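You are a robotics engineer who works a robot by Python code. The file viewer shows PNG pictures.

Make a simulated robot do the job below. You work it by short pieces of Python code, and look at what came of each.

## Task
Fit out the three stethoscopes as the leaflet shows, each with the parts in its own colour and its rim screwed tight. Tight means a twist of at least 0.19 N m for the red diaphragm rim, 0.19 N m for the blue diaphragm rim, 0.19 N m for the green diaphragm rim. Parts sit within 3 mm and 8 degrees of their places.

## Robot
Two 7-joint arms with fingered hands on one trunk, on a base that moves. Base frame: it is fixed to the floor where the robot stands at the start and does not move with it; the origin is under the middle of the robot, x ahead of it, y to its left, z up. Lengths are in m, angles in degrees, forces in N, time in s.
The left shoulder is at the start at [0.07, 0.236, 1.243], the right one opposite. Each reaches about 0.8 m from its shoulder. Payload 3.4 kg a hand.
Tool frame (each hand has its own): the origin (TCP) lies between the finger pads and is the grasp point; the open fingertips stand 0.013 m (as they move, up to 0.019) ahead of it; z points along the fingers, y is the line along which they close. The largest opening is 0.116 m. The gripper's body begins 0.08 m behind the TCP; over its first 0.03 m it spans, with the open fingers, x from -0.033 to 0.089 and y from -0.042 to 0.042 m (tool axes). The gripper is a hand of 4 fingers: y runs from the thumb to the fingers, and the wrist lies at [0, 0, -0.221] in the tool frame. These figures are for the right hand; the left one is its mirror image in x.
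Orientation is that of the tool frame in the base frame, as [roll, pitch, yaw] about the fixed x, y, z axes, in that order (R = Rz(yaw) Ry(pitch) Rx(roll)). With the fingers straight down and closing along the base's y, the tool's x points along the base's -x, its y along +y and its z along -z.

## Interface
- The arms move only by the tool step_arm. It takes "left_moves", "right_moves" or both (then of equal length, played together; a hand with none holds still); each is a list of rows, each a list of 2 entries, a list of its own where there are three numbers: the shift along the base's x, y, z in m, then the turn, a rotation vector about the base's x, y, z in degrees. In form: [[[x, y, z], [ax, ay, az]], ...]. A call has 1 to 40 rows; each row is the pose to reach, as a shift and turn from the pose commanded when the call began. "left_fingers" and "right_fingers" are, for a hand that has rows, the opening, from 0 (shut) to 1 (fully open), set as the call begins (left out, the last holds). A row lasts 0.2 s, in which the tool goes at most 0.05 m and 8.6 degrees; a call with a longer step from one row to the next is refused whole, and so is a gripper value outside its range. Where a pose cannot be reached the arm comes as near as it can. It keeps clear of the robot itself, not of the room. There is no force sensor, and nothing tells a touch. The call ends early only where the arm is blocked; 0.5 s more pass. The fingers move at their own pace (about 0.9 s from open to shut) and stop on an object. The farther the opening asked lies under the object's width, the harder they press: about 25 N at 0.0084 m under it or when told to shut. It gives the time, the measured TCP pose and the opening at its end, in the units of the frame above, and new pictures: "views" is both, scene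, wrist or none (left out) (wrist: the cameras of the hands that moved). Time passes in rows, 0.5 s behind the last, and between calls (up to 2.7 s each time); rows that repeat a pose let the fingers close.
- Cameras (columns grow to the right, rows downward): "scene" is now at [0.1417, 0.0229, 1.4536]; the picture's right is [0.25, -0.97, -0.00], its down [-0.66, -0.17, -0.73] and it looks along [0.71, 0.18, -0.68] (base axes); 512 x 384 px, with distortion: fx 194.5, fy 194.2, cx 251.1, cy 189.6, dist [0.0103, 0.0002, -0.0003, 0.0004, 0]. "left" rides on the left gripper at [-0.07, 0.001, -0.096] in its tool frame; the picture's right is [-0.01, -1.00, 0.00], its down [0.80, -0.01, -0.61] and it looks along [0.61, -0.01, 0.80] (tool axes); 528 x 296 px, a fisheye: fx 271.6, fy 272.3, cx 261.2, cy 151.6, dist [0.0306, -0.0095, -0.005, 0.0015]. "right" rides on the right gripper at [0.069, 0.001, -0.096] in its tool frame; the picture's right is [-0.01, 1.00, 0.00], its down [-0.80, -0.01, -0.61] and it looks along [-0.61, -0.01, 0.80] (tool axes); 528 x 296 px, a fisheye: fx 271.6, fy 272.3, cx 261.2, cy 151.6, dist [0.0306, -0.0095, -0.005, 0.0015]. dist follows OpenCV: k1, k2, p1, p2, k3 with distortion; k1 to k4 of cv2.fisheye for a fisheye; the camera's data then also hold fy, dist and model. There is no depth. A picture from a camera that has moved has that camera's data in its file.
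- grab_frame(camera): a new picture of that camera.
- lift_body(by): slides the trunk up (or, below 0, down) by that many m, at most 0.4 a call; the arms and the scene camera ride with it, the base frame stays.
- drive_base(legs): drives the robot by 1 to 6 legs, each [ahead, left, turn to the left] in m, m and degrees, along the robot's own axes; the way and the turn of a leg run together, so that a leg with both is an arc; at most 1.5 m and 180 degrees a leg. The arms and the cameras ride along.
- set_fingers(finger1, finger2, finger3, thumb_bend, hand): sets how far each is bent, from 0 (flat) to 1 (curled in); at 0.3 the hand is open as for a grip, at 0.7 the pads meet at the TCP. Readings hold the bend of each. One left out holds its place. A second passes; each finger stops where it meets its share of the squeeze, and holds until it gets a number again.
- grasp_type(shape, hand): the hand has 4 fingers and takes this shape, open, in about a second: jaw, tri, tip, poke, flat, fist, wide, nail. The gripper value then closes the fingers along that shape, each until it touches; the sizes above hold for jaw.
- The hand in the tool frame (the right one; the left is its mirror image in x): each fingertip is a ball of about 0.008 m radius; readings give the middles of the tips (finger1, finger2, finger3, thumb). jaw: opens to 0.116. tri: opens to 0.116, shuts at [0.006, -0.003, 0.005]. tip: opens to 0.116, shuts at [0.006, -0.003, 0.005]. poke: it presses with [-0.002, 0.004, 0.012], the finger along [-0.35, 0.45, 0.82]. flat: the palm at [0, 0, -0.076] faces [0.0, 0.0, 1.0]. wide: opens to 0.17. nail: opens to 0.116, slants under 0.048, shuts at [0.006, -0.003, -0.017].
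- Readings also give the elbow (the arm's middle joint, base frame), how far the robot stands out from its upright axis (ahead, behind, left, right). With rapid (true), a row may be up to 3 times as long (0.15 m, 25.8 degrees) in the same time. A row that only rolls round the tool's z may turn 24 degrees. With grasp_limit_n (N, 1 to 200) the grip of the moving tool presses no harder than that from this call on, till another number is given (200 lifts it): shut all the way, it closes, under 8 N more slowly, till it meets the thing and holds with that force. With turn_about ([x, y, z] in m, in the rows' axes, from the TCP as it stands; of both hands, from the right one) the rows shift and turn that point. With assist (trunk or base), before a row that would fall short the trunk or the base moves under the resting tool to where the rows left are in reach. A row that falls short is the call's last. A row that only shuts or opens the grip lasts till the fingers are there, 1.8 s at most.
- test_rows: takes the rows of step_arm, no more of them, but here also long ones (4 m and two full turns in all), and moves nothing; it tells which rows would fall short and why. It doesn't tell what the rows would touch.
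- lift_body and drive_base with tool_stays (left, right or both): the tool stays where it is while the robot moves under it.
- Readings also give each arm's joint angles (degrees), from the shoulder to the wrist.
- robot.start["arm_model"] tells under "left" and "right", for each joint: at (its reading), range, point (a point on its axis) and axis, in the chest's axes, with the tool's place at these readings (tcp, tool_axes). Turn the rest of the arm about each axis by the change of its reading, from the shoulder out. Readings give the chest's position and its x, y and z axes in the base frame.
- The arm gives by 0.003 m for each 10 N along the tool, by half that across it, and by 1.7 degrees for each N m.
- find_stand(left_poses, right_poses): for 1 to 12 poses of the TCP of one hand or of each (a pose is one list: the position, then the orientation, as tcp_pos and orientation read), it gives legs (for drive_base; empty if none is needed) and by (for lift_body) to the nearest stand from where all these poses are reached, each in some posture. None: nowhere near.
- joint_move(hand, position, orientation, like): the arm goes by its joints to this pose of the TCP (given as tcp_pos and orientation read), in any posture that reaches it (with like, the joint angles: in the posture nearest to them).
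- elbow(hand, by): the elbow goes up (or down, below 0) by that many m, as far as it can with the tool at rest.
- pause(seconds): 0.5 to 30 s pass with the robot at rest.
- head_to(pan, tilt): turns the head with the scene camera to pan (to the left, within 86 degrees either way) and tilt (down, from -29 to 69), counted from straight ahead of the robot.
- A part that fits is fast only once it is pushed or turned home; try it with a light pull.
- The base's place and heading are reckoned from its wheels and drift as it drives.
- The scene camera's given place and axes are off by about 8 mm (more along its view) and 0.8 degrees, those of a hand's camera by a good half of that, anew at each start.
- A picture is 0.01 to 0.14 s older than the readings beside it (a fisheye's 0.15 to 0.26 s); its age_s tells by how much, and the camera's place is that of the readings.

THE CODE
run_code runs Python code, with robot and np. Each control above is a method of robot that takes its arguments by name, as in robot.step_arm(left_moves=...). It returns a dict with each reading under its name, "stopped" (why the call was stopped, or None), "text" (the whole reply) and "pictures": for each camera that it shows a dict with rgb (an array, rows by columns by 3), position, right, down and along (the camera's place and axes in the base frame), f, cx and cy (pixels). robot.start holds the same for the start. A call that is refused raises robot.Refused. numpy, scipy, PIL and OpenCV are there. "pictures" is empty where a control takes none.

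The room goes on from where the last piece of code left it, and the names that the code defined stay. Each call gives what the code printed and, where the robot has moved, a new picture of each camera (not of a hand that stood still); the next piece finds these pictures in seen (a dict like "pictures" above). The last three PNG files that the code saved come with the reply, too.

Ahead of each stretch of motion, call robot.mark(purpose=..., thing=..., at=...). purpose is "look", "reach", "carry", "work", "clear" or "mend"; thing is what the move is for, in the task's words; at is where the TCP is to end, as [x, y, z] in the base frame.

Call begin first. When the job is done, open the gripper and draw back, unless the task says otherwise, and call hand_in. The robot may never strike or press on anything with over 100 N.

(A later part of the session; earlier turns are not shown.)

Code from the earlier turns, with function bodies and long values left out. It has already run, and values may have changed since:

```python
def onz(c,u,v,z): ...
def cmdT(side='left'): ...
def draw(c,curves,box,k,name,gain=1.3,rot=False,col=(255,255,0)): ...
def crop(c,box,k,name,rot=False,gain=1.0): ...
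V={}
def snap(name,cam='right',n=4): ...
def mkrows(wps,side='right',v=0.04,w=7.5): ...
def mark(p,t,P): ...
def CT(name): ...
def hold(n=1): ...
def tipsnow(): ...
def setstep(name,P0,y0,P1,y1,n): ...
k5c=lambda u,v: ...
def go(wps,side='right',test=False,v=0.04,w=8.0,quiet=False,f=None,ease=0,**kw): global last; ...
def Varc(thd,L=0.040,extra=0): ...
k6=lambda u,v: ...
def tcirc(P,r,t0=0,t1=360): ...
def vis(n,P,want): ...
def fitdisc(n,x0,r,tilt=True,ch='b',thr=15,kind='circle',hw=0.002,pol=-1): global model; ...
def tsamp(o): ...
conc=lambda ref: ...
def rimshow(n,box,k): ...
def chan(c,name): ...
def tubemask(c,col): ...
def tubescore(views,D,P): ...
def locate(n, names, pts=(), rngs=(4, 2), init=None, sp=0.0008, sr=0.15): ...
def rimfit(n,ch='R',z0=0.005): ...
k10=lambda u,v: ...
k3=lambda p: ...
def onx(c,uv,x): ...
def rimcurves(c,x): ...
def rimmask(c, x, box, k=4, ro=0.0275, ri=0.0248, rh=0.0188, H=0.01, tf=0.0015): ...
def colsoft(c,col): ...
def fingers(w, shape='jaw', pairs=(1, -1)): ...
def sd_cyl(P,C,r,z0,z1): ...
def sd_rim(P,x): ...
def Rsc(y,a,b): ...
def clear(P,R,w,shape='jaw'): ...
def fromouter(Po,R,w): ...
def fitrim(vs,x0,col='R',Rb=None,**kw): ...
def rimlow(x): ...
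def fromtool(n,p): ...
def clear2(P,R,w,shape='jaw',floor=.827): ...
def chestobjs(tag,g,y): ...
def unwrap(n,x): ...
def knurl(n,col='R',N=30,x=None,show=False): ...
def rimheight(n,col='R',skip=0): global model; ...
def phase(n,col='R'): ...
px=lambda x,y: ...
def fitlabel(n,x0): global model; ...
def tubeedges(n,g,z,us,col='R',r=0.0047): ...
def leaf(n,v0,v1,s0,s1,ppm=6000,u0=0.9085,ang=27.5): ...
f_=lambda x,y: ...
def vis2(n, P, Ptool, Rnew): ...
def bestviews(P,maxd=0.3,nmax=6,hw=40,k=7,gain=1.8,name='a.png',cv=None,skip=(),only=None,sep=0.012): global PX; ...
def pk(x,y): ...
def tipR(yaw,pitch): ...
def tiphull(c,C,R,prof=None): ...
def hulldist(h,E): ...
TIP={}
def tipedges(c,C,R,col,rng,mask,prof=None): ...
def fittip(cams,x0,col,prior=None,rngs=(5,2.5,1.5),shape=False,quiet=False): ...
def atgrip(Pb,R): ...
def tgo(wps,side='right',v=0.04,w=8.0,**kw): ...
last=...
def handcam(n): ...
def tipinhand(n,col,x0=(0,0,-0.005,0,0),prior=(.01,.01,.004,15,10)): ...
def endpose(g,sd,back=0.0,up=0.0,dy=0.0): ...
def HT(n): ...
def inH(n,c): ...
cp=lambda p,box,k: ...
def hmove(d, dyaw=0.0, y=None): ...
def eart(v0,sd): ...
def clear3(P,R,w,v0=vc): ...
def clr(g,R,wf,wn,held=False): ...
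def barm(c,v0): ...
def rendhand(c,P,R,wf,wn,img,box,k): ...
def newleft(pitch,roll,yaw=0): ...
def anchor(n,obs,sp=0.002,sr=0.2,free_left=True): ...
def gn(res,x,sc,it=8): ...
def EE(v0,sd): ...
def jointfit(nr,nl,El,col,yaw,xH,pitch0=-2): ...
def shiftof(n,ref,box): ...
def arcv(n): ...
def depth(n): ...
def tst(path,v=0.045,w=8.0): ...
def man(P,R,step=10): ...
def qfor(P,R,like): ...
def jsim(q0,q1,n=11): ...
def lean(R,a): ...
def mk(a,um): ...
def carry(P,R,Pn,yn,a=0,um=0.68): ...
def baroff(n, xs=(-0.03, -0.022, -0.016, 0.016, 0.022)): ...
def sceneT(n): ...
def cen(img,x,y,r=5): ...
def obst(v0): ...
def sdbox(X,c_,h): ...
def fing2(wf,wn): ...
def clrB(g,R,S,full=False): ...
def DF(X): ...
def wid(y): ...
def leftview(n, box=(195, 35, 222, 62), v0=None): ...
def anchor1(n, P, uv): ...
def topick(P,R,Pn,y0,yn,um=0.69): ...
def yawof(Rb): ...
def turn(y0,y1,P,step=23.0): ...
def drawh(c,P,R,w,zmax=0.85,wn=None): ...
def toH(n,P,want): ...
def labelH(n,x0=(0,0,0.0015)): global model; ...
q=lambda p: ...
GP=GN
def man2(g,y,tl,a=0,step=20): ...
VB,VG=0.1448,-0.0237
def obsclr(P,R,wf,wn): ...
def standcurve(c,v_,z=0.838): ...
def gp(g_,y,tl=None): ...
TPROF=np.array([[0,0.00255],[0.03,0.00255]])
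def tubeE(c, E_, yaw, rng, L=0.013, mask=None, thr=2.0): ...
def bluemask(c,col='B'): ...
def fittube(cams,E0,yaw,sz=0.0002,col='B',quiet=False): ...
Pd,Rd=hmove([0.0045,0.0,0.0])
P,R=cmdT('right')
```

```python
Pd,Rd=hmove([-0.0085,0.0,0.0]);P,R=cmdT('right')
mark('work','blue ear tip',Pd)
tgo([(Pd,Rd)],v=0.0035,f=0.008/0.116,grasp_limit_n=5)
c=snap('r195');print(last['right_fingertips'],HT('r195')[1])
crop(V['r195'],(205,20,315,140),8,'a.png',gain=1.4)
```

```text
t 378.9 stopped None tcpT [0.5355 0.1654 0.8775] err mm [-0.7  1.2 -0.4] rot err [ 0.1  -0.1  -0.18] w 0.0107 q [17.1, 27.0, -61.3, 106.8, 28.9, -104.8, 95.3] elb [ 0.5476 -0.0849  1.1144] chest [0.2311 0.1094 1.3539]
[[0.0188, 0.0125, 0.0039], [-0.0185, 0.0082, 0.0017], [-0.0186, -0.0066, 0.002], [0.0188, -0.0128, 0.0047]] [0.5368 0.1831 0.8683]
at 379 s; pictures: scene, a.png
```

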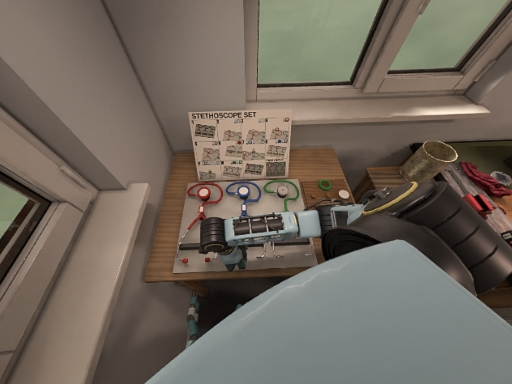

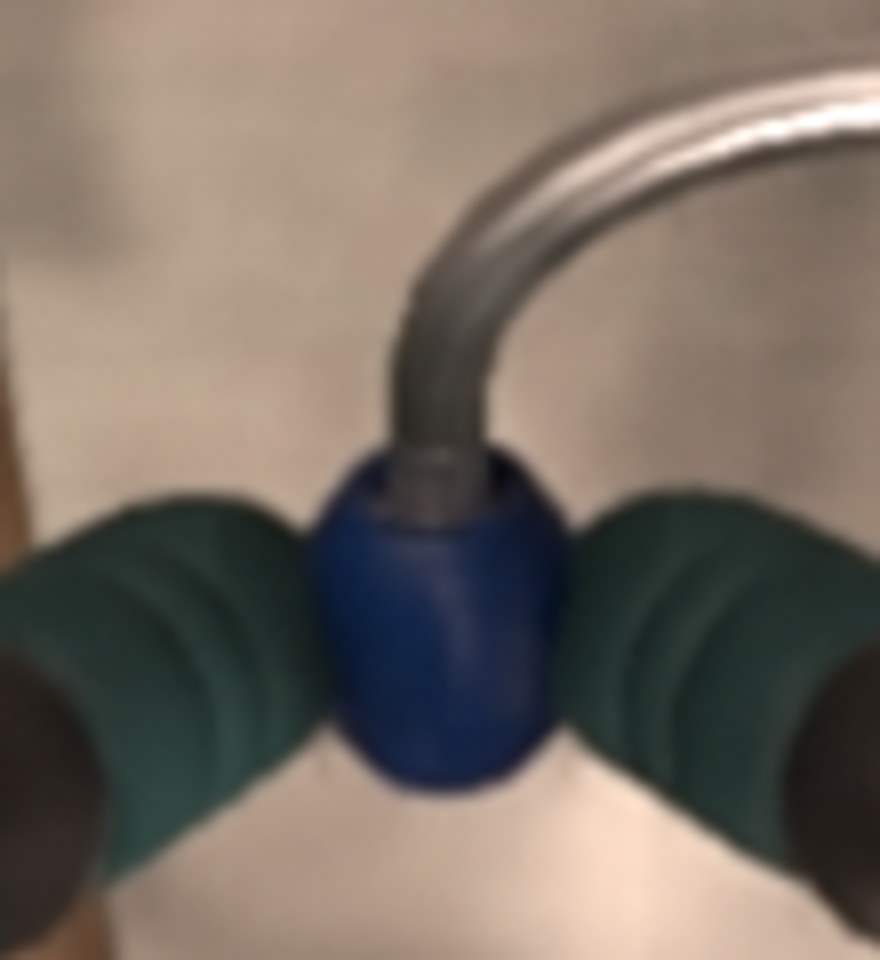

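```python
P,R0_=cmdT('right')
mark('clear','blue ear tip',P+[0,-0.003,0.026])
tgo([(P,R0_),(P+[0,0,0.006],R0_),(P+[0,-0.003,0.026],R0_,0.02)],f=0.024/0.116,grasp_limit_n=10,quiet=True)
c=snap('r196');snap('l59','left')
TL=-27;xb=TIP['B2'];gh=np.array([xb[0],xb[1],0.857])
path=[gp([0.560,0.145,0.912],80,-15),gp([0.645,0.02,0.915],48,-20),gp([0.665,-0.12,0.905],18,-24),gp([0.645,-0.25,0.888],1,-27),gp(gh+[0.001,0.008,0.010],-3),gp(gh,-3)]
print(tst(path))
mark('reach','blue ear tip',path[-1][0])
tgo(path,v=0.045,ease=1)
c=snap('r197');x=fittip([CT('r197')],TIP['B2'][:5],'B',prior=[.01,.01,.0003,10,1])
RH,pH=HT('r197');print('pads',pH,'tip in H',np.round(RH.T@(x[:3]-pH)*1e3,1),'hand yaw',np.degrees(np.arctan2(RH[1,0],RH[0,0])))
fittip([handcam('r197')],[0,0,-0.023,0,1],'B',prior=[.01,.01,.01,10,1])
draw(CT('r197'),[tiphull(CT('r197'),x[:3],tipR(*x[3:5]))],(170,10,360,170),5,'a.png',1.4)
crop(V['r196'],(215,0,305,90),9,'b.png',gain=1.3)
crop(V['l59'],(60,20,320,90),4,'c.png',gain=1.5)
```

```text
(17, 'every row is in reach')
t 385.4 stopped None tcpT [ 0.6197 -0.3049  0.8706] err mm [ 0.9 -0.9  0.5] rot err [0.09 0.1  0.05] w 0.0246 q [-24.6, 92.9, -46.9, 77.0, 127.2, -51.2, 88.2] elb [ 0.5803 -0.2723  1.338 ] chest [0.2313 0.107  1.3519]
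tip [ 632.1 -304.8  833.8] [-4.02  0.7   1.    1.  ] [48] med 0.42
pads [ 0.6341 -0.3053  0.8571] tip in H [ -2.    0.4 -23.3] hand yaw -2.8393896716217606
tip [ -0.1   0.3 -21.4] [-1.06  0.98  1.    1.  ] [48] med 0.19
at 385 s; pictures: scene, right, a.png, b.png, c.png
```

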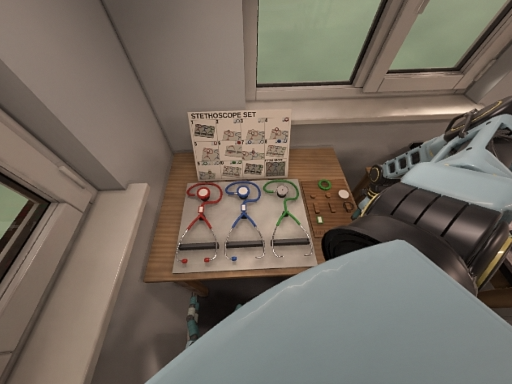

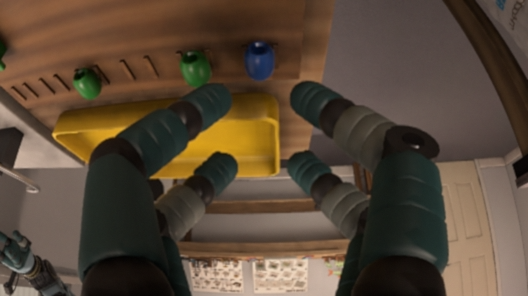

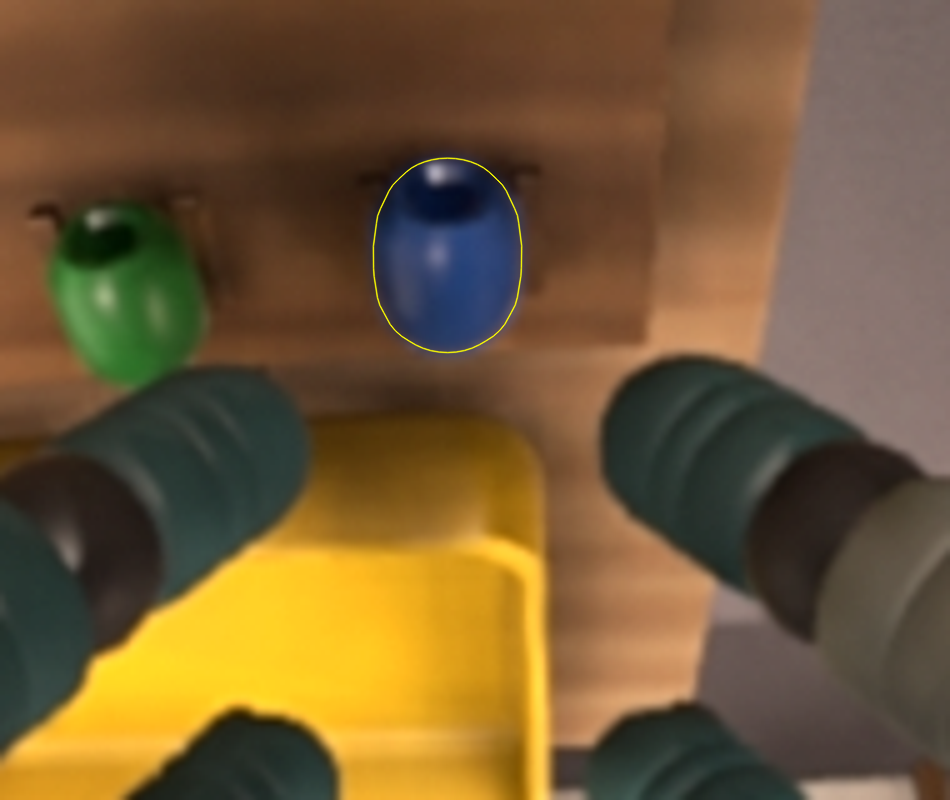

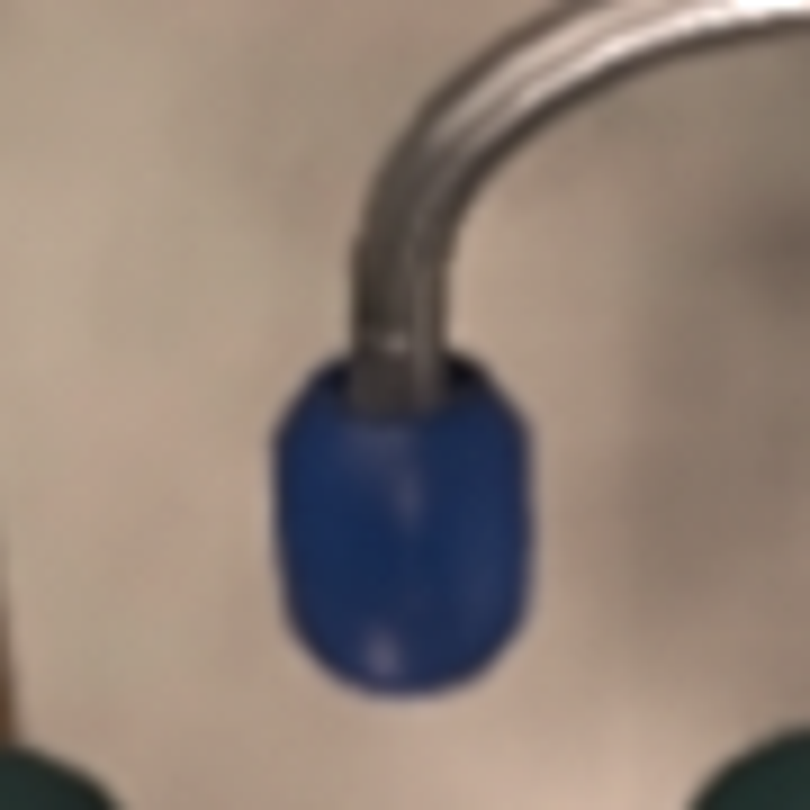

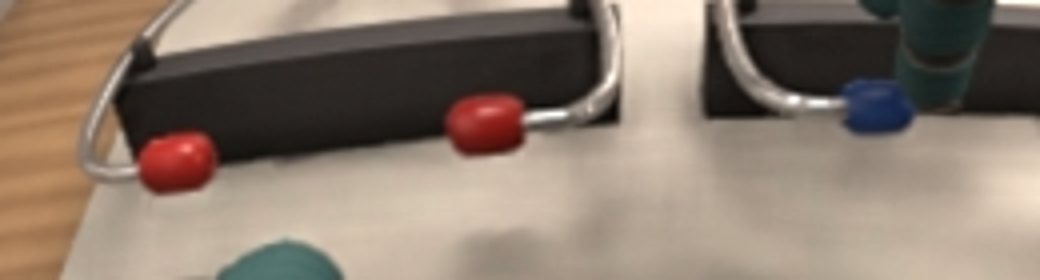

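```python
TL=-14;c=CT('r196');xt=fittip([c],[0.536,0.184,0.8672,90,0],'B',prior=[.01,.01,.0002,10,3]);ring=onz(c,215+398/9-.5,343/9-.5,0.8697);print('depth',(xt[1]+0.0087-(ring[1]-0.013))*1e3)
TL=-27
Pd,Rd=hmove([-0.001-0.0005,0.00035-0.0009,-0.0224+0.0042],dyaw=-1);P,_=cmdT('right')
mark('reach','blue ear tip',Pd)
tgo([(P+(Pd-P)*0.3,Rd),(P+(Pd-P)*0.7,Rd),(Pd,Rd)],v=0.012,f=0.0157/0.116,ease=1)
c=snap('r198');x1=fittip([CT('r198')],x[:5],'B',prior=[.01,.01,.0003,10,1])
RH,pH=HT('r198');print('pads',pH,'tip in H',np.round(RH.T@(x1[:3]-pH)*1e3,1),last['right_fingertips'])
xh=fittip([handcam('r198')],[0,0,-0.004,0,1],'B',prior=[.01,.01,.01,10,1])
draw(CT('r198'),[tiphull(CT('r198'),x1[:3],tipR(*x1[3:5]))],(170,30,340,160),6,'a.png',1.5)
```

```text
tip [536.3 182.2 867.2] [94.48 -0.89  1.    1.  ] [23] med 0.3
depth 10.181482963917631
t 386.6 stopped None tcpT [ 0.6168 -0.3048  0.8525] err mm [-0.5 -0.5  0.6] rot err [0.18 0.09 0.01] w 0.0155 q [-23.3, 87.9, -45.5, 73.0, 123.3, -52.8, 89.5] elb [ 0.5759 -0.2743  1.3179] chest [0.2313 0.107  1.3519]
tip [ 632.3 -304.3  834. ] [-4.84  1.07  1.    1.  ] [48] med 0.39
pads [ 0.6326 -0.3043  0.8394] tip in H [-0.2 -0.  -5.5] [[0.0185, 0.0145, 0.005], [-0.019, 0.0149, 0.0045], [-0.0193, -0.016, 0.0055], [0.0184, -0.0165, 0.0036]]
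tip [ 0.8 -0.  -4.7] [-0.7   0.99  1.    1.  ] [48] med 0.39
at 387 s; pictures: scene, right, a.png
```

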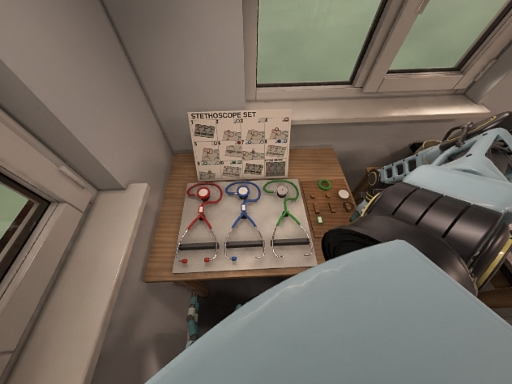

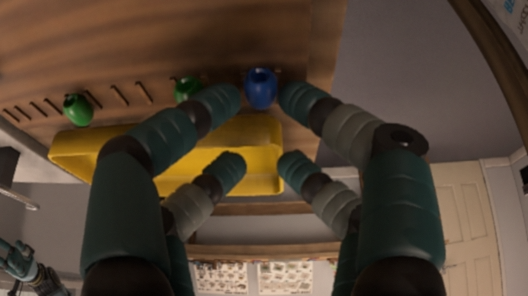

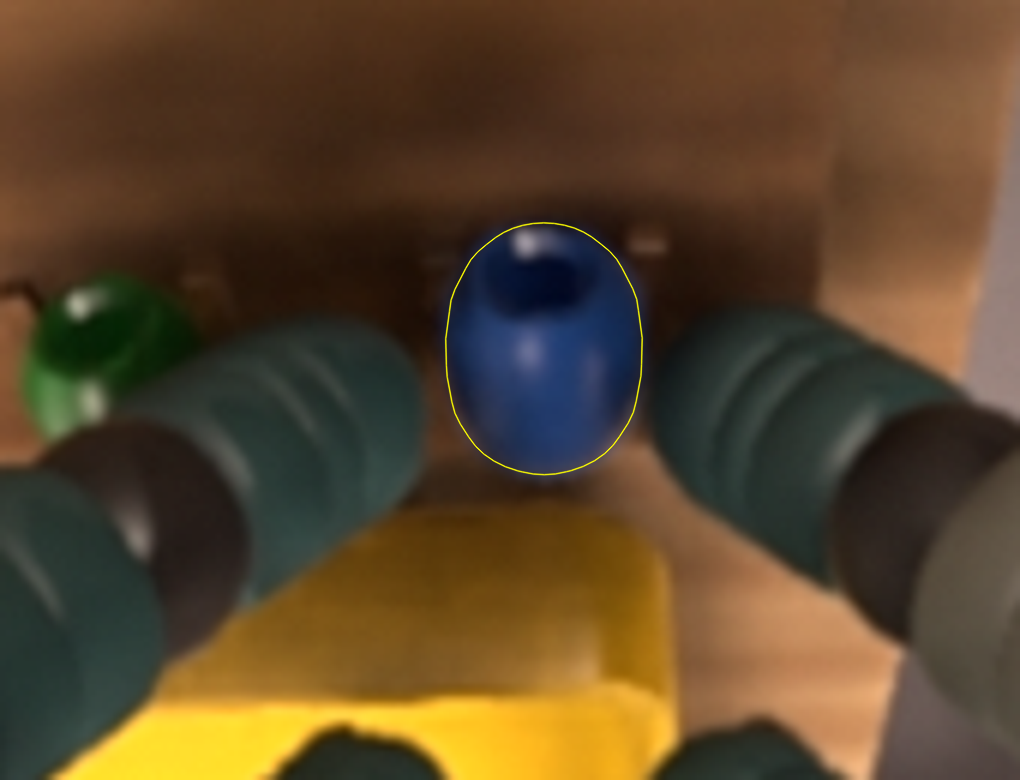

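```python
Pd,Rd=hmove([0,0,-0.0013])
mark('reach','blue ear tip',Pd)
tgo([(Pd,Rd)]*3,f=0.007/0.116,grasp_limit_n=1)
c=snap('r199',n=2);x1=fittip([CT('r199')],x1[:5],'B',prior=[.01,.01,.0003,10,1])
RH,pH=HT('r199');print('pads',pH,'tip in H',np.round(RH.T@(x1[:3]-pH)*1e3,1),last['right_fingertips'])
xh=fittip([handcam('r199')],[0,0,-0.004,0,1],'B',prior=[.01,.01,.01,10,1])
draw(CT('r199'),[tiphull(CT('r199'),x1[:3],tipR(*x1[3:5]))],(170,30,340,160),6,'a.png',1.5)
```

```text
t 387.8 stopped None tcpT [ 0.6169 -0.3057  0.8519] err mm [-0.4 -1.5  1.3] rot err [0.1  0.09 0.05] w 0.0106 q [-23.2, 87.6, -45.5, 72.6, 123.1, -52.9, 89.5] elb [ 0.5689 -0.276   1.3149] chest [0.2312 0.1071 1.3519]
tip [ 632.3 -304.9  833.9] [-4.67  0.77  1.    1.  ] [36] med 0.28
pads [ 0.6322 -0.3051  0.8377] tip in H [ 0.1  0.2 -3.8] [[0.0181, 0.013, 0.0048], [-0.019, 0.0128, 0.0054], [-0.0189, -0.0128, 0.0042], [0.0188, -0.0148, 0.0058]]
tip [-0.4  0.2 -4.2] [-0.49  0.85  1.    1.  ] [36] med 0.27
at 388 s; pictures: scene, right, a.png
```

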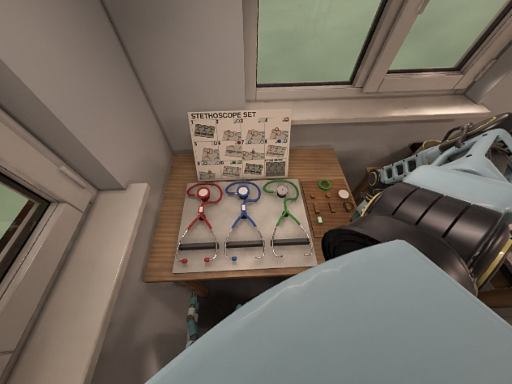

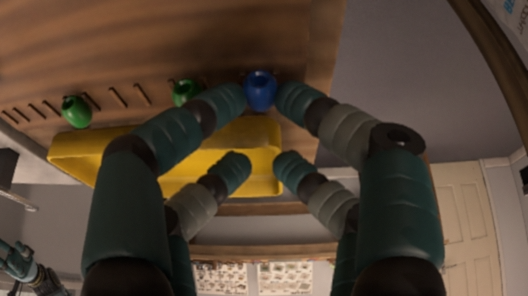

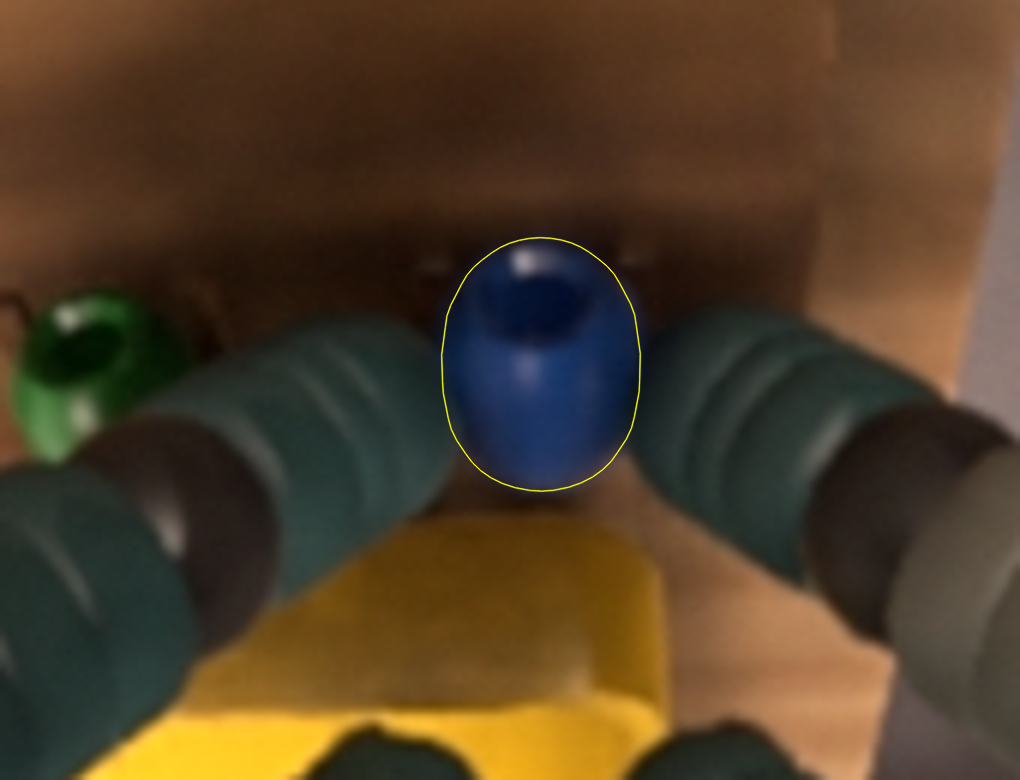

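```python
P,R=cmdT('right');g=P+R@GP;print(g)
gs=np.array([0.727,-0.2253,0.8492]);R1_=Rsc(0,0,TL);Ps=atgrip(gs,R1_)
mark('carry','blue ear tip',Ps)
path=[(P,R),(P+[0,0,0.007],R),(P+[0.002,0,0.015],R),(P+[0.012,0.008,0.022],R),gp([0.665,-0.277,0.861],-3),gp([0.693,-0.252,0.861],-1.5),gp([0.715,-0.234,0.860],0),(Ps+[-0.002,-0.0015,0.007],R1_),(Ps+[0,0,0.002],R1_),(Ps,R1_)]
tgo(path,v=0.045)
c=snap('r200',n=2);RH,pH=HT('r200')
x1=fittip([CT('r200')],[gs[0],gs[1],0.846,-1,0],'B',prior=[.01,.01,.0003,10,3])
print('pads',pH,'tip in H',np.round(RH.T@(x1[:3]-pH)*1e3,1),last['right_fingertips'])
xh=fittip([handcam('r200')],[0,0,-0.004,0,1],'B',prior=[.01,.01,.01,10,1])
draw(CT('r200'),[tiphull(CT('r200'),x1[:3],tipR(*x1[3:5])),standcurve(CT('r200'),-0.2253,0.839)],(190,0,340,170),5,'a.png',1.5)
```

```text
[ 0.6319 -0.3057  0.8375]
t 390.2 stopped None tcpT [ 0.7129 -0.224   0.8637] err mm [0.6 0.8 1.4] rot err [ 0.27  0.3  -0.14] w 0.0121 q [0.0, 72.1, -35.5, 63.4, 94.3, -77.6, 100.4] elb [ 0.5788 -0.2484  1.2517] chest [0.2315 0.1074 1.3519]
tip [ 727.4 -223.8  846. ] [-0.9   0.81  1.    1.  ] [37] med 0.36
pads [ 0.7281 -0.2245  0.8506] tip in H [-0.7  0.7 -4.6] [[0.0181, 0.013, 0.0048], [-0.0189, 0.0135, 0.0043], [-0.0191, -0.0125, 0.0036], [0.0188, -0.0148, 0.0058]]
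tip [-0.8  0.7 -4.7] [-0.71  1.09  1.    1.  ] [37] med 0.32
at 390 s; pictures: scene, right, a.png
```

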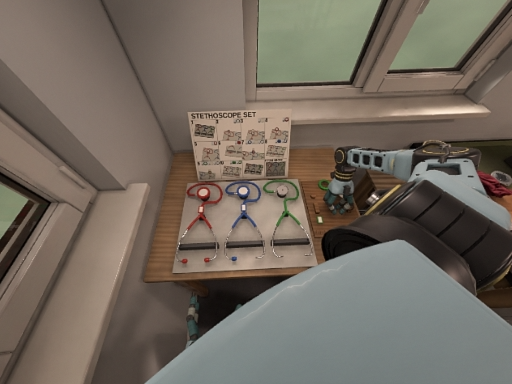

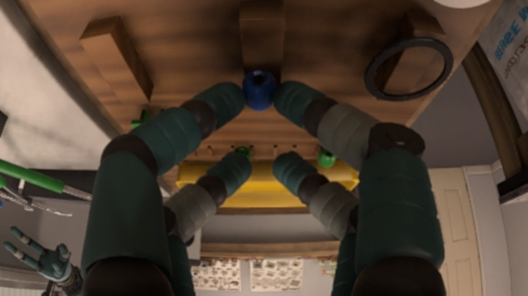

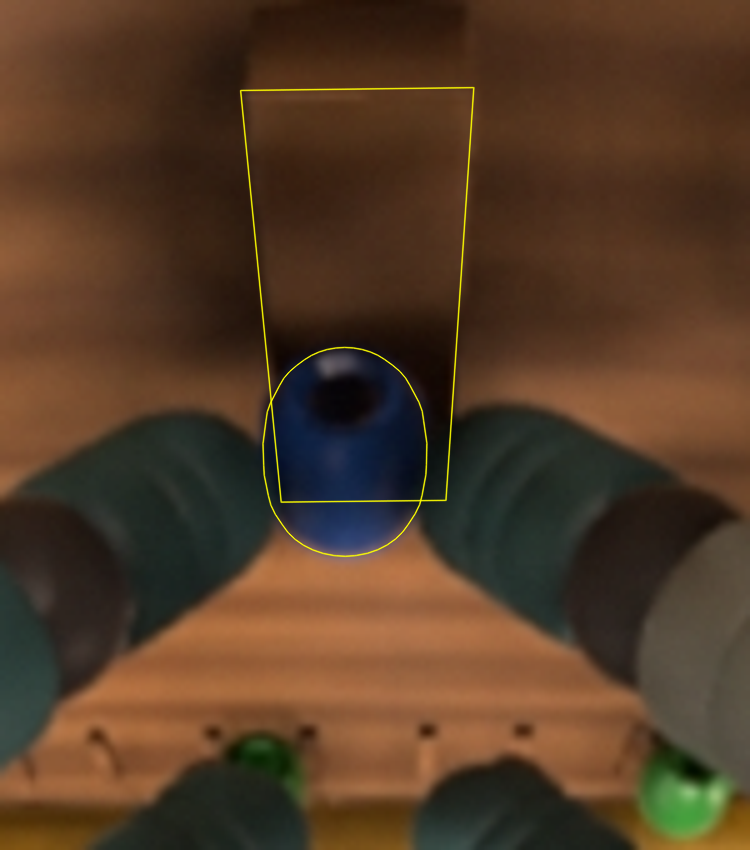

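```python
P,R=cmdT('right');g=P+R@GP
TL=-14;g2=g+[-0.0034,0,-0.0036];P2,R2=gp(g2,-0.5)
mark('reach','blue ear tip',P2)
tgo([(P+[0,0,-0.001],R),gp(g+[-0.001,0,-0.002],0,-20.5),(P2,R2)],f=0.0165/0.116,grasp_limit_n=6,ease=1)
c=snap('r201');RH,pH=HT('r201')
x1=fittip([CT('r201')],[0.7274,-0.224,0.846,-1,0],'B',prior=[.01,.01,.0003,10,3])
print('pads',pH,'tip in H',np.round(RH.T@(x1[:3]-pH)*1e3,1),last['right_fingertips'])
xh=fittip([handcam('r201')],[0.003,0,0,0,1],'B',prior=[.01,.01,.01,10,1])
draw(CT('r201'),[tiphull(CT('r201'),x1[:3],tipR(*x1[3:5])),standcurve(CT('r201'),-0.2253,0.839)],(190,0,340,170),5,'a.png',1.5)
```

```text
t 391.5 stopped None tcpT [ 0.705  -0.2255  0.8547] err mm [-1.4 -0.8 -0.3] rot err [ 0.   0.1 -0.2] w 0.0155 q [-17.1, 85.7, -35.5, 81.4, 101.8, -50.5, 108.6] elb [ 0.5789 -0.2725  1.3119] chest [0.2317 0.1071 1.3519]
tip [ 727.9 -224.2  846.1] [0.02 2.52 1.   1.  ] [48] med 0.3
pads [ 0.7249 -0.2236  0.8456] tip in H [ 3.  -0.5  0.5] [[0.0187, 0.0163, 0.0052], [-0.0194, 0.0155, 0.0048], [-0.0187, -0.0146, 0.0052], [0.0178, -0.0154, 0.0044]]
tip [ 3.7 -0.5  1.4] [0.86 1.11 1.   1.  ] [48] med 0.37
at 391 s; pictures: scene, right, a.png
```

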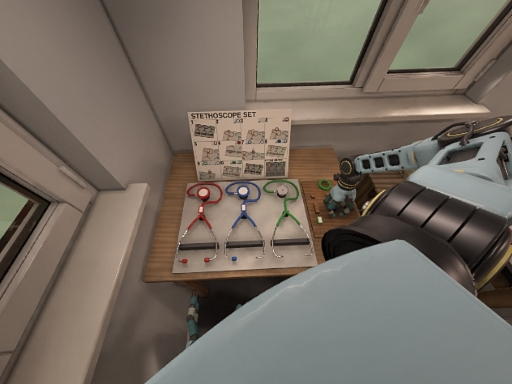

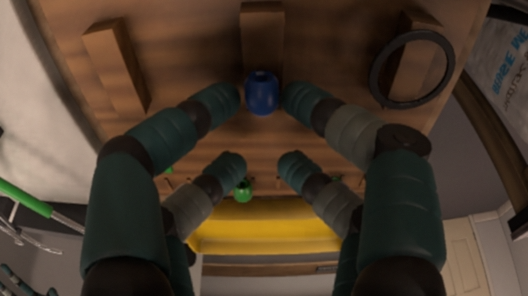

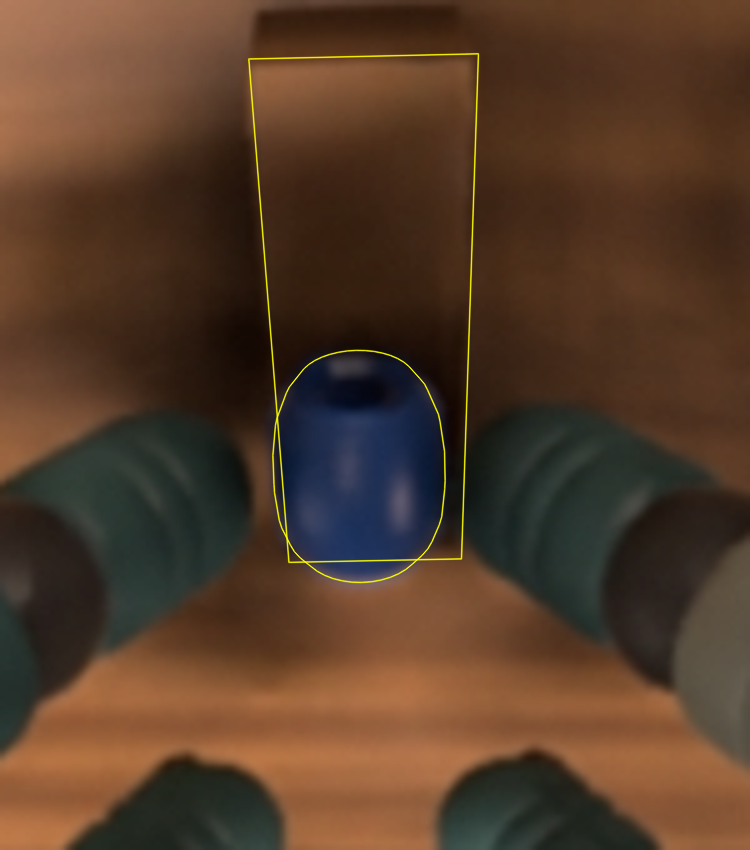

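```python
mark('reach','blue ear tip',cmdT('right')[0])
tgo(hold(1),f=0.009/0.116,grasp_limit_n=4)
c=snap('r202');xh=fittip([handcam('r202')],[0.003,0,0,-1,0],'B',prior=[.01,.01,.01,10,3]);print(last['right_fingertips'])
draw(handcam('r202'),[tiphull(handcam('r202'),xh[:3],tipR(*xh[3:5]))],(190,40,340,170),6,'a.png',1.8)
P,R=cmdT('right');g=P+R@GP
# to the right end: the wrist has to unwind the long way round (y 0 -> +270)
gh=np.array([0.5358,VB-0.0362+0.0205,0.882])
path=[(P+[0,0,0.008],R),gp(g+[-0.001,0.002,0.025],2),gp([0.722,-0.205,0.895],20),gp([0.70,-0.12,0.908],90),gp([0.68,-0.03,0.912],160),gp([0.63,0.06,0.912],225),gp([0.565,0.115,0.908],260),gp(gh+[0.006,0,0.016],268),gp(gh,270)]
print(tst(path,v=0.04,w=8.5))
```

```text
t 392.5 stopped None tcpT [ 0.707  -0.2248  0.8568] err mm [ 0.7 -0.1  1.8] rot err [ 0.   0.1 -0.1] w 0.0111 q [-17.2, 85.9, -35.5, 81.4, 102.1, -50.4, 108.4] elb [ 0.5753 -0.2694  1.3103] chest [0.2314 0.1073 1.3519]
tip [ 5.1 -0.   2.2] [-0.18  0.37  1.    1.  ] [34] med 0.29
[[0.0185, 0.0135, 0.004], [-0.0195, 0.0082, 0.0015], [-0.0188, -0.0083, 0.0014], [0.0181, -0.0128, 0.004]]
(38, 'every row is in reach')
at 392 s; pictures: scene, right, a.png
```

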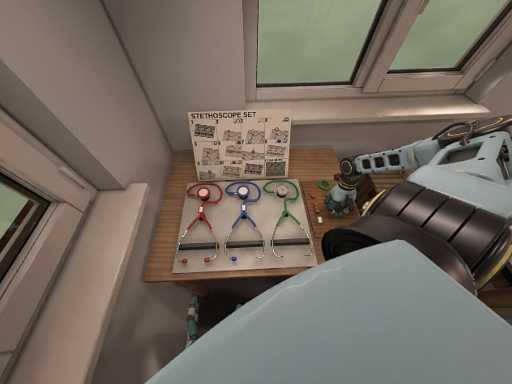

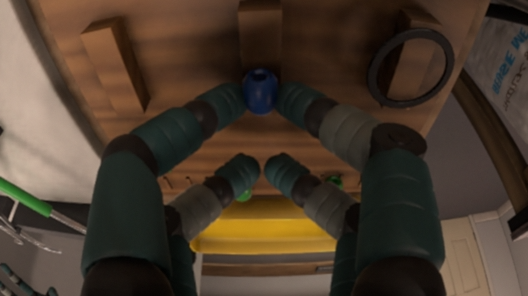

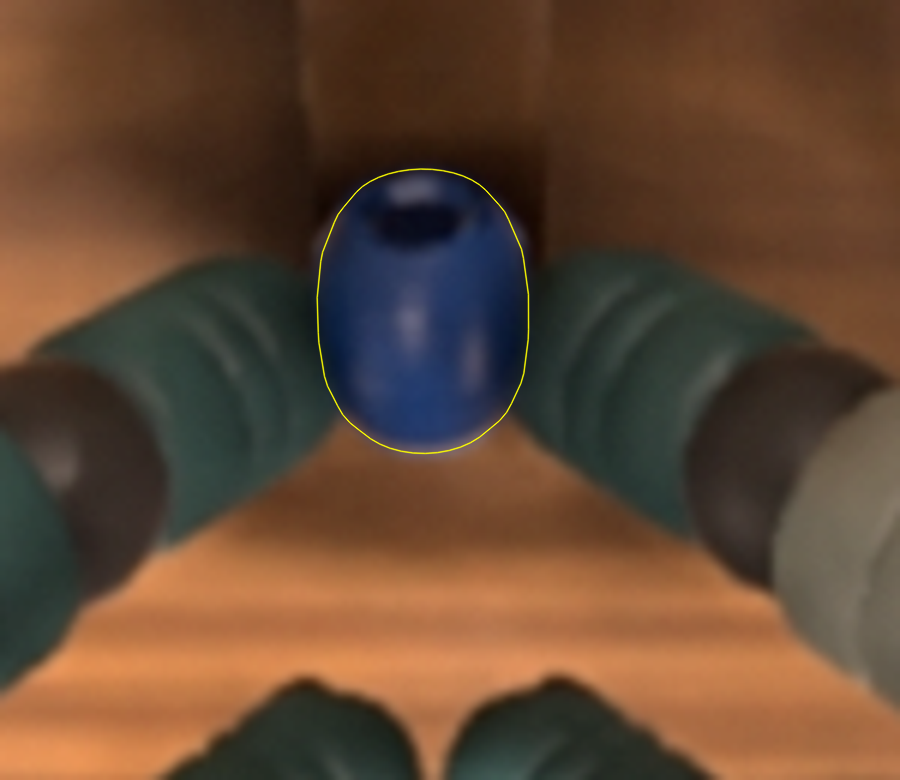

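```python
pathA=[(P+[0,0,0.008],R),gp(g+[-0.001,0.002,0.025],6),gp([0.720,-0.212,0.892],31),gp([0.71,-0.18,0.902],108),gp([0.695,-0.125,0.908],184)]
pathB=[gp([0.665,-0.03,0.912],217),gp([0.61,0.07,0.912],249),gp([0.555,0.12,0.906],265),gp(gh+[0.004,0,0.012],270),gp(gh,270)]
print(tst(pathA+pathB,v=0.04,w=8.5))
mark('carry','blue ear tip',pathB[-1][0])
tgo(pathA,v=0.04,w=8.5)
c=snap('r203',n=2);xh2=fittip([handcam('r203')],xh[:5],'B',prior=[.01,.01,.0002,10,3]);print(last['right_fingertips'])
draw(handcam('r203'),[tiphull(handcam('r203'),xh[:3],tipR(*xh[3:5]))],(190,40,340,170),6,'a.png',1.5)
```

```text
(36, 'every row is in reach')
t 397.8 stopped None tcpT [ 0.7101 -0.1242  0.9174] err mm [-2.1  0.1 -0. ] rot err [-0.02  0.3  -0.2 ] w 0.0108 q [-31.3, 111.7, -34.4, 120.9, 29.8, -24.6, 18.1] elb [ 0.6157 -0.2281  1.4156] chest [0.2322 0.1071 1.3539]
tip [ 5.3 -0.2  2.2] [ 2.71 -1.73  1.    1.  ] [28] med 0.23
[[0.0185, 0.0135, 0.004], [-0.0195, 0.0082, 0.0015], [-0.0188, -0.0083, 0.0014], [0.0181, -0.0128, 0.004]]
at 398 s; pictures: scene, right, a.png
```

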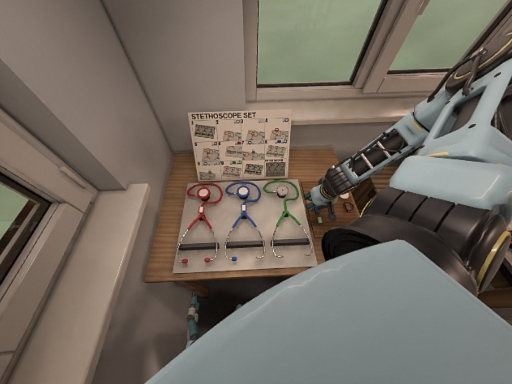

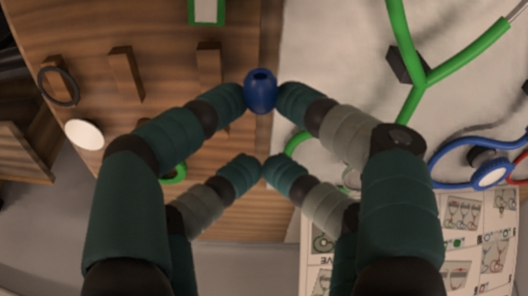

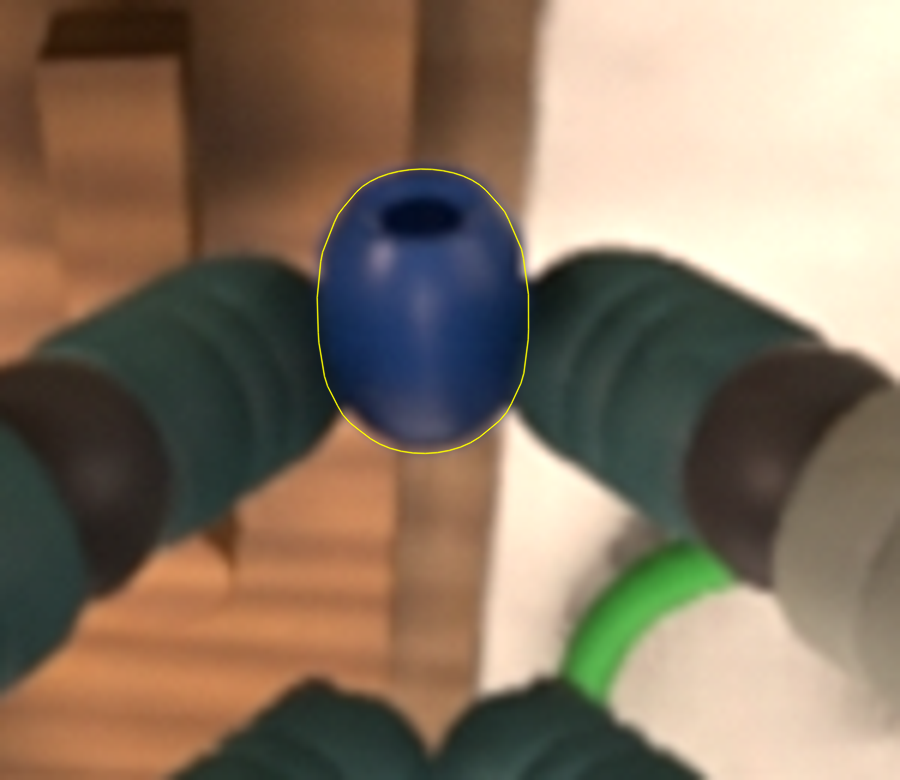

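```python
rows,_=mkrows(pathB,'right',0.04,8.5);print(robot.test_rows(right_moves=rows)['text'][:600])
for g_,y_ in [((0.695,-0.125,0.908),184),((0.665,-0.03,0.912),217),((0.61,0.07,0.912),249),(gh,270)]:
    R_=Rsc(y_,0,TL);print(g_);man(atgrip(g_,R_),R_,step=15)
```

```text
every row is in reach
right fingertips at the last pose, as now bent (base frame): [[0.474, 0.256, 0.883], [0.47, 0.292, 0.894], [0.485, 0.296, 0.894], [0.499, 0.263, 0.883]]
(0.695, -0.125, 0.908)
  ph -180 [-55. 134. -26. 120. -15. -21.  83.] margin 11 elbow [ 0.67 -0.13  1.44]
  ph -165 [-45. 122. -28. 120.  11. -20.  46.] margin 21 elbow [ 0.64 -0.19  1.43]
  ph -150 [150.  69. 144. 120.  31. -25.  16.] margin 3 elbow [ 0.61 -0.24  1.41]
  ph -150 [ 150.   69.  144.  120. -149.   25. -164.] margin 3 elbow [ 0.61 -0.24  1.41]
  ph -150 [-30. 111. -36. 120.  31. -25.  16.] margin 24 elbow [ 0.61 -0.24  1.41]
  ph -150 [ -30.  111.  -36.  120. -149.   25. -164.] margin 8 elbow [ 0.61 -0.24  1.41]
  ph -135 [  9. 102. -66. 120.  41. -32.  -5.] margin 24 elbow [ 0.57 -0.27  1.39]
  ph -120 [  75.  103. -125.  120.   45.  -41.  -21.] margin 22 elbow [ 0.53 -0.3   1.35]
  ph -120 [  75.  103. -125.  120. -135.   41.  159.] margin 13 elbow [ 0.53 -0.3   1.35]
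  ph -90 [-61.  55.  27. 120.  43. -58. -44.] margin 5 elbow [ 0.45 -0.31  1.26]
  ph -90 [ -61.   55.   27.  120. -137.   58.  136.] margin 5 elbow [ 0.45 -0.31  1.26]
  ph -75 [-52.  43.  26. 120.  40. -66. -55.] margin 14 elbow [ 0.41 -0.29  1.21]
  ph -75 [ -52.   43.   26.  120. -140.   66.  125.] margin 14 elbow [ 0.41 -0.29  1.21]
  ph -60 [-44.  31.  28. 120.  35. -74. -65.] margin 22 elbow [ 0.38 -0.25  1.17]
  ph -60 [ -44.   31.   28.  120. -145.   74.  115.] margin 19 elbow [ 0.38 -0.25  1.17]
  ph -45 [-36.  19.  32. 120.  29. -80. -76.] margin 24 elbow [ 0.36 -0.21  1.14]
  ph -45 [ -36.   19.   32.  120. -151.   80.  104.] margin 13 elbow [ 0.36 -0.21  1.14]
  ph -30 [-29.   8.  36. 120.  22. -86. -87.] margin 24 elbow [ 0.36 -0.15  1.11]
  ph -30 [ -29.    8.   36.  120. -158.   86.   93.] margin 6 elbow [ 0.36 -0.15  1.11]
  ph -15 [-20.  -3.  42. 120.  14. -90. -99.] margin 20 elbow [ 0.36 -0.1   1.09]
  ph 0 [ -10.  -12.   50.  120.    5.  -92. -111.] margin 11 elbow [ 0.37 -0.04  1.08]
  ph 15 [   1.  -20.   60.  120.   -4.  -92. -123.] margin 3 elbow [0.4  0.02 1.09]
  ph 90 [ 73. -18. 123. 120. 141.  68.  -0.] margin 5 elbow [0.59 0.14 1.26]
  ph 105 [ 84. -10. 132. 120. -43. -60. 169.] margin 3 elbow [0.63 0.12 1.31]
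  ph 105 [ 84. -10. 132. 120. 137.  60. -11.] margin 13 elbow [0.63 0.12 1.31]
  ph 120 [ 93.  -0. 139. 120. -45. -51. 158.] margin 8 elbow [0.66 0.09 1.35]
  ph 120 [ 93.  -0. 139. 120. 135.  51. -22.] margin 8 elbow [0.66 0.09 1.35]
  ph 135 [102.  10. 145. 120. -45. -42. 146.] margin 2 elbow [0.67 0.04 1.39]
  ph 135 [102.  10. 145. 120. 135.  42. -34.] margin 2 elbow [0.67 0.04 1.39]
  ph 165 [-63. 147. -28. 120. -33. -26. 112.] margin 0 elbow [ 0.68 -0.07  1.43]
  ph 165 [-63. 147. -28. 120. 147.  26. -68.] margin 0 elbow [ 0.68 -0.07  1.43]
(0.665, -0.03, 0.912)
  ph -165 [-58. 136. -12. 127.   0. -24.  41.] margin 8 elbow [ 0.67 -0.12  1.43]
  ph -150 [-54. 122. -10. 127.  20. -26.  10.] margin 12 elbow [ 0.65 -0.17  1.42]
  ph -150 [ -54.  122.  -10.  127. -160.   26. -170.] margin 2 elbow [ 0.65 -0.17  1.42]
  ph -135 [-48. 108. -10. 127.  33. -32. -13.] margin 17 elbow [ 0.63 -0.22  1.39]
  ph -135 [ -48.  108.  -10.  127. -147.   32.  167.] margin 5 elbow [ 0.63 -0.22  1.39]
  ph -120 [-28.  95. -24. 127.  40. -39. -31.] margin 17 elbow [ 0.59 -0.26  1.35]
  ph -120 [ -28.   95.  -24.  127. -140.   39.  149.] margin 17 elbow [ 0.59 -0.26  1.35]
  ph -105 [-59.  80.  13. 127.  42. -48. -45.] margin 7 elbow [ 0.55 -0.29  1.31]
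  ph -105 [ -59.   80.   13.  127. -138.   48.  135.] margin 7 elbow [ 0.55 -0.29  1.31]
  ph -90 [-50.  67.   9. 127.  42. -56. -57.] margin 16 elbow [ 0.5  -0.3   1.27]
  ph -90 [ -50.   67.    9.  127. -138.   56.  123.] margin 16 elbow [ 0.5  -0.3   1.27]
  ph -75 [-45.  53.  11. 127.  39. -65. -68.] margin 17 elbow [ 0.46 -0.29  1.22]
  ph -75 [ -45.   53.   11.  127. -141.   65.  112.] margin 17 elbow [ 0.46 -0.29  1.22]
  ph -60 [-41.  39.  13. 127.  35. -73. -79.] margin 17 elbow [ 0.42 -0.26  1.18]
  ph -60 [ -41.   39.   13.  127. -145.   73.  101.] margin 17 elbow [ 0.42 -0.26  1.18]
  ph -45 [-37.  26.  16. 127.  30. -79. -90.] margin 17 elbow [ 0.38 -0.22  1.14]
  ph -45 [ -37.   26.   16.  127. -150.   80.   90.] margin 14 elbow [ 0.38 -0.22  1.14]
  ph -30 [ -32.   12.   20.  127.   24.  -85. -102.] margin 17 elbow [ 0.36 -0.17  1.12]
  ph -30 [ -32.   12.   20.  127. -156.   85.   78.] margin 8 elbow [ 0.36 -0.17  1.12]
  ph -15 [ -27.   -0.   25.  127.   17.  -90. -114.] margin 17 elbow [ 0.34 -0.11  1.1 ]
  ph -15 [ -27.   -0.   25.  127. -163.   90.   66.] margin 1 elbow [ 0.34 -0.11  1.1 ]
  ph 0 [ -20.  -13.   32.  127.    9.  -93. -126.] margin 10 elbow [ 0.33 -0.05  1.09]
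  ph 120 [ 94. -20. 143. 127. -42. -56. 139.] margin 3 elbow [0.59 0.16 1.35]
  ph 120 [ 94. -20. 143. 127. 138.  56. -41.] margin 3 elbow [0.59 0.16 1.35]
(0.61, 0.07, 0.912)
  ph -105 [  73.   73. -123.  130.   39.  -47.  -49.] margin 14 elbow [ 0.63 -0.21  1.31]
  ph -105 [  73.   73. -123.  130. -141.   47.  131.] margin 14 elbow [ 0.63 -0.21  1.31]
  ph -90 [ 21.  75. -68. 130.  40. -56. -62.] margin 14 elbow [ 0.6  -0.24  1.27]
  ph -90 [  21.   75.  -68.  130. -140.   56.  118.] margin 14 elbow [ 0.6  -0.24  1.27]
  ph -75 [-11.  65. -32. 130.  38. -64. -73.] margin 14 elbow [ 0.55 -0.25  1.22]
  ph -75 [ -11.   65.  -32.  130. -142.   64.  107.] margin 14 elbow [ 0.55 -0.25  1.22]
  ph -60 [-22.  52. -17. 130.  35. -72. -85.] margin 14 elbow [ 0.5  -0.25  1.18]
  ph -60 [ -22.   52.  -17.  130. -145.   72.   95.] margin 14 elbow [ 0.5  -0.25  1.18]
  ph -45 [-27.  39.  -9. 130.  30. -79. -96.] margin 14 elbow [ 0.45 -0.23  1.15]
  ph -45 [ -27.   39.   -9.  130. -150.   79.   84.] margin 14 elbow [ 0.45 -0.23  1.15]
  ph -30 [ -29.   25.   -3.  130.   24.  -85. -108.] margin 14 elbow [ 0.4  -0.2   1.12]
  ph -30 [ -29.   25.   -3.  130. -156.   85.   72.] margin 8 elbow [ 0.4  -0.2   1.12]
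  ph -15 [ -29.   10.    2.  130.   17.  -89. -120.] margin 14 elbow [ 0.36 -0.15  1.1 ]
  ph -15 [ -29.   10.    2.  130. -163.   89.   60.] margin 1 elbow [ 0.36 -0.15  1.1 ]
  ph 0 [ -28.   -4.    7.  130.   10.  -92. -132.] margin 14 elbow [ 0.32 -0.09  1.1 ]
  ph 15 [ -25.  -18.   12.  130.    1.  -93. -145.] margin 5 elbow [ 0.3  -0.03  1.1 ]
[0.5358 0.1291 0.882 ]
  ph -105 [  77.   48. -134.  127.   32.  -47.  -42.] margin 13 elbow [ 0.68 -0.1   1.29]
  ph -105 [  77.   48. -134.  127. -148.   47.  138.] margin 13 elbow [ 0.68 -0.1   1.29]
  ph -90 [  58.   56. -114.  127.   33.  -53.  -56.] margin 17 elbow [ 0.65 -0.15  1.25]
  ph -90 [  58.   56. -114.  127. -147.   53.  124.] margin 17 elbow [ 0.65 -0.15  1.25]
  ph -75 [ 33.  58. -87. 127.  32. -60. -69.] margin 17 elbow [ 0.61 -0.18  1.21]
  ph -75 [  33.   58.  -87.  127. -148.   60.  111.] margin 16 elbow [ 0.61 -0.18  1.21]
  ph -60 [  9.  55. -61. 127.  30. -67. -81.] margin 17 elbow [ 0.56 -0.2   1.18]
  ph -60 [   9.   55.  -61.  127. -150.   67.   99.] margin 14 elbow [ 0.56 -0.2   1.18]
  ph -45 [ -9.  46. -42. 127.  26. -73. -93.] margin 17 elbow [ 0.51 -0.21  1.15]
  ph -45 [  -9.   46.  -42.  127. -154.   73.   87.] margin 10 elbow [ 0.51 -0.21  1.15]
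  ph -30 [ -19.   35.  -30.  127.   21.  -78. -105.] margin 17 elbow [ 0.45 -0.2   1.13]
  ph -30 [ -19.   35.  -30.  127. -159.   78.   75.] margin 5 elbow [ 0.45 -0.2   1.13]
  ph -15 [ -26.   22.  -21.  127.   15.  -82. -117.] margin 17 elbow [ 0.39 -0.18  1.11]
  ph 0 [ -31.    9.  -14.  127.    9.  -85. -130.] margin 17 elbow [ 0.34 -0.14  1.11]
  ph 15 [ -33.   -5.   -9.  127.    2.  -86. -143.] margin 17 elbow [ 0.3  -0.1   1.11]
  ph 30 [ -35.  -19.   -4.  127.   -5.  -86. -156.] margin 4 elbow [ 0.26 -0.04  1.13]
at 398 s; pictures: scene
```

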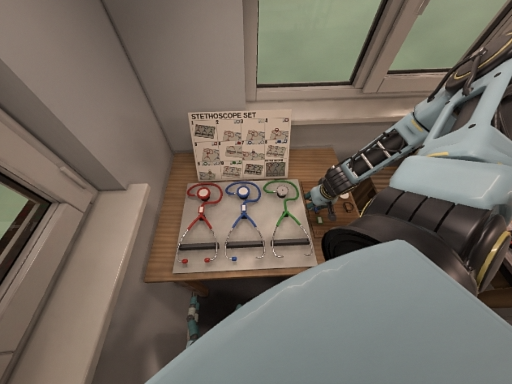

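```python
print(tst(pathB,v=0.035,w=8.5))
mark('carry','blue ear tip',pathB[-1][0])
if tgo(pathB,v=0.035,w=8.5,ease=1):
    c=snap('r204');xh2=fittip([handcam('r204')],[0.004,0,0.0008,0,0],'B',prior=[.01,.01,.0002,10,3]);print(last['right_fingertips'],HT('r204')[1])
    E1,yw1,Es=fittube([CT('r204')],[0.5358,VB-0.0362,0.8672],-90)
    RH,pH=HT('r204');print(np.round(RH.T@(E1-pH)*1e3,1),np.degrees(np.arctan2(RH[1,0],RH[0,0])))
    c=CT('r204');draw(c,[tiphull(c,E1,tipR(yw1,0),TPROF)],(200,0,320,130),7,'a.png',1.3)
    snap('l60','left');crop(V['l60'],(280,10,380,70),10,'b.png',gain=1.7)
```

```text
(13, 'every row is in reach')
t 401.9 stopped None tcpT [0.5359 0.1462 0.8933] err mm [-0.4 -0.1  1.9] rot err [-0.1   0.29  0.07] w 0.0108 q [-3.4, 49.2, -48.2, 127.5, 27.4, -71.4, -88.5] elb [ 0.5311 -0.2081  1.1551] chest [0.2311 0.1086 1.3516]
tip [ 4.9 -0.2  0.7] [ 5.21 -5.    1.    1.  ] [30] med 0.56
[[0.0185, 0.0135, 0.004], [-0.0195, 0.0082, 0.0015], [-0.0188, -0.0083, 0.0014], [0.0181, -0.0128, 0.004]] [0.5357 0.1296 0.8815]
tube end [535.5 107.7 867.2] yaw -90.0 scale 0.92 [63]
[ 21.9  -0.2 -14.3] -89.8365853745036
at 402 s; pictures: scene, right, a.png, b.png
```

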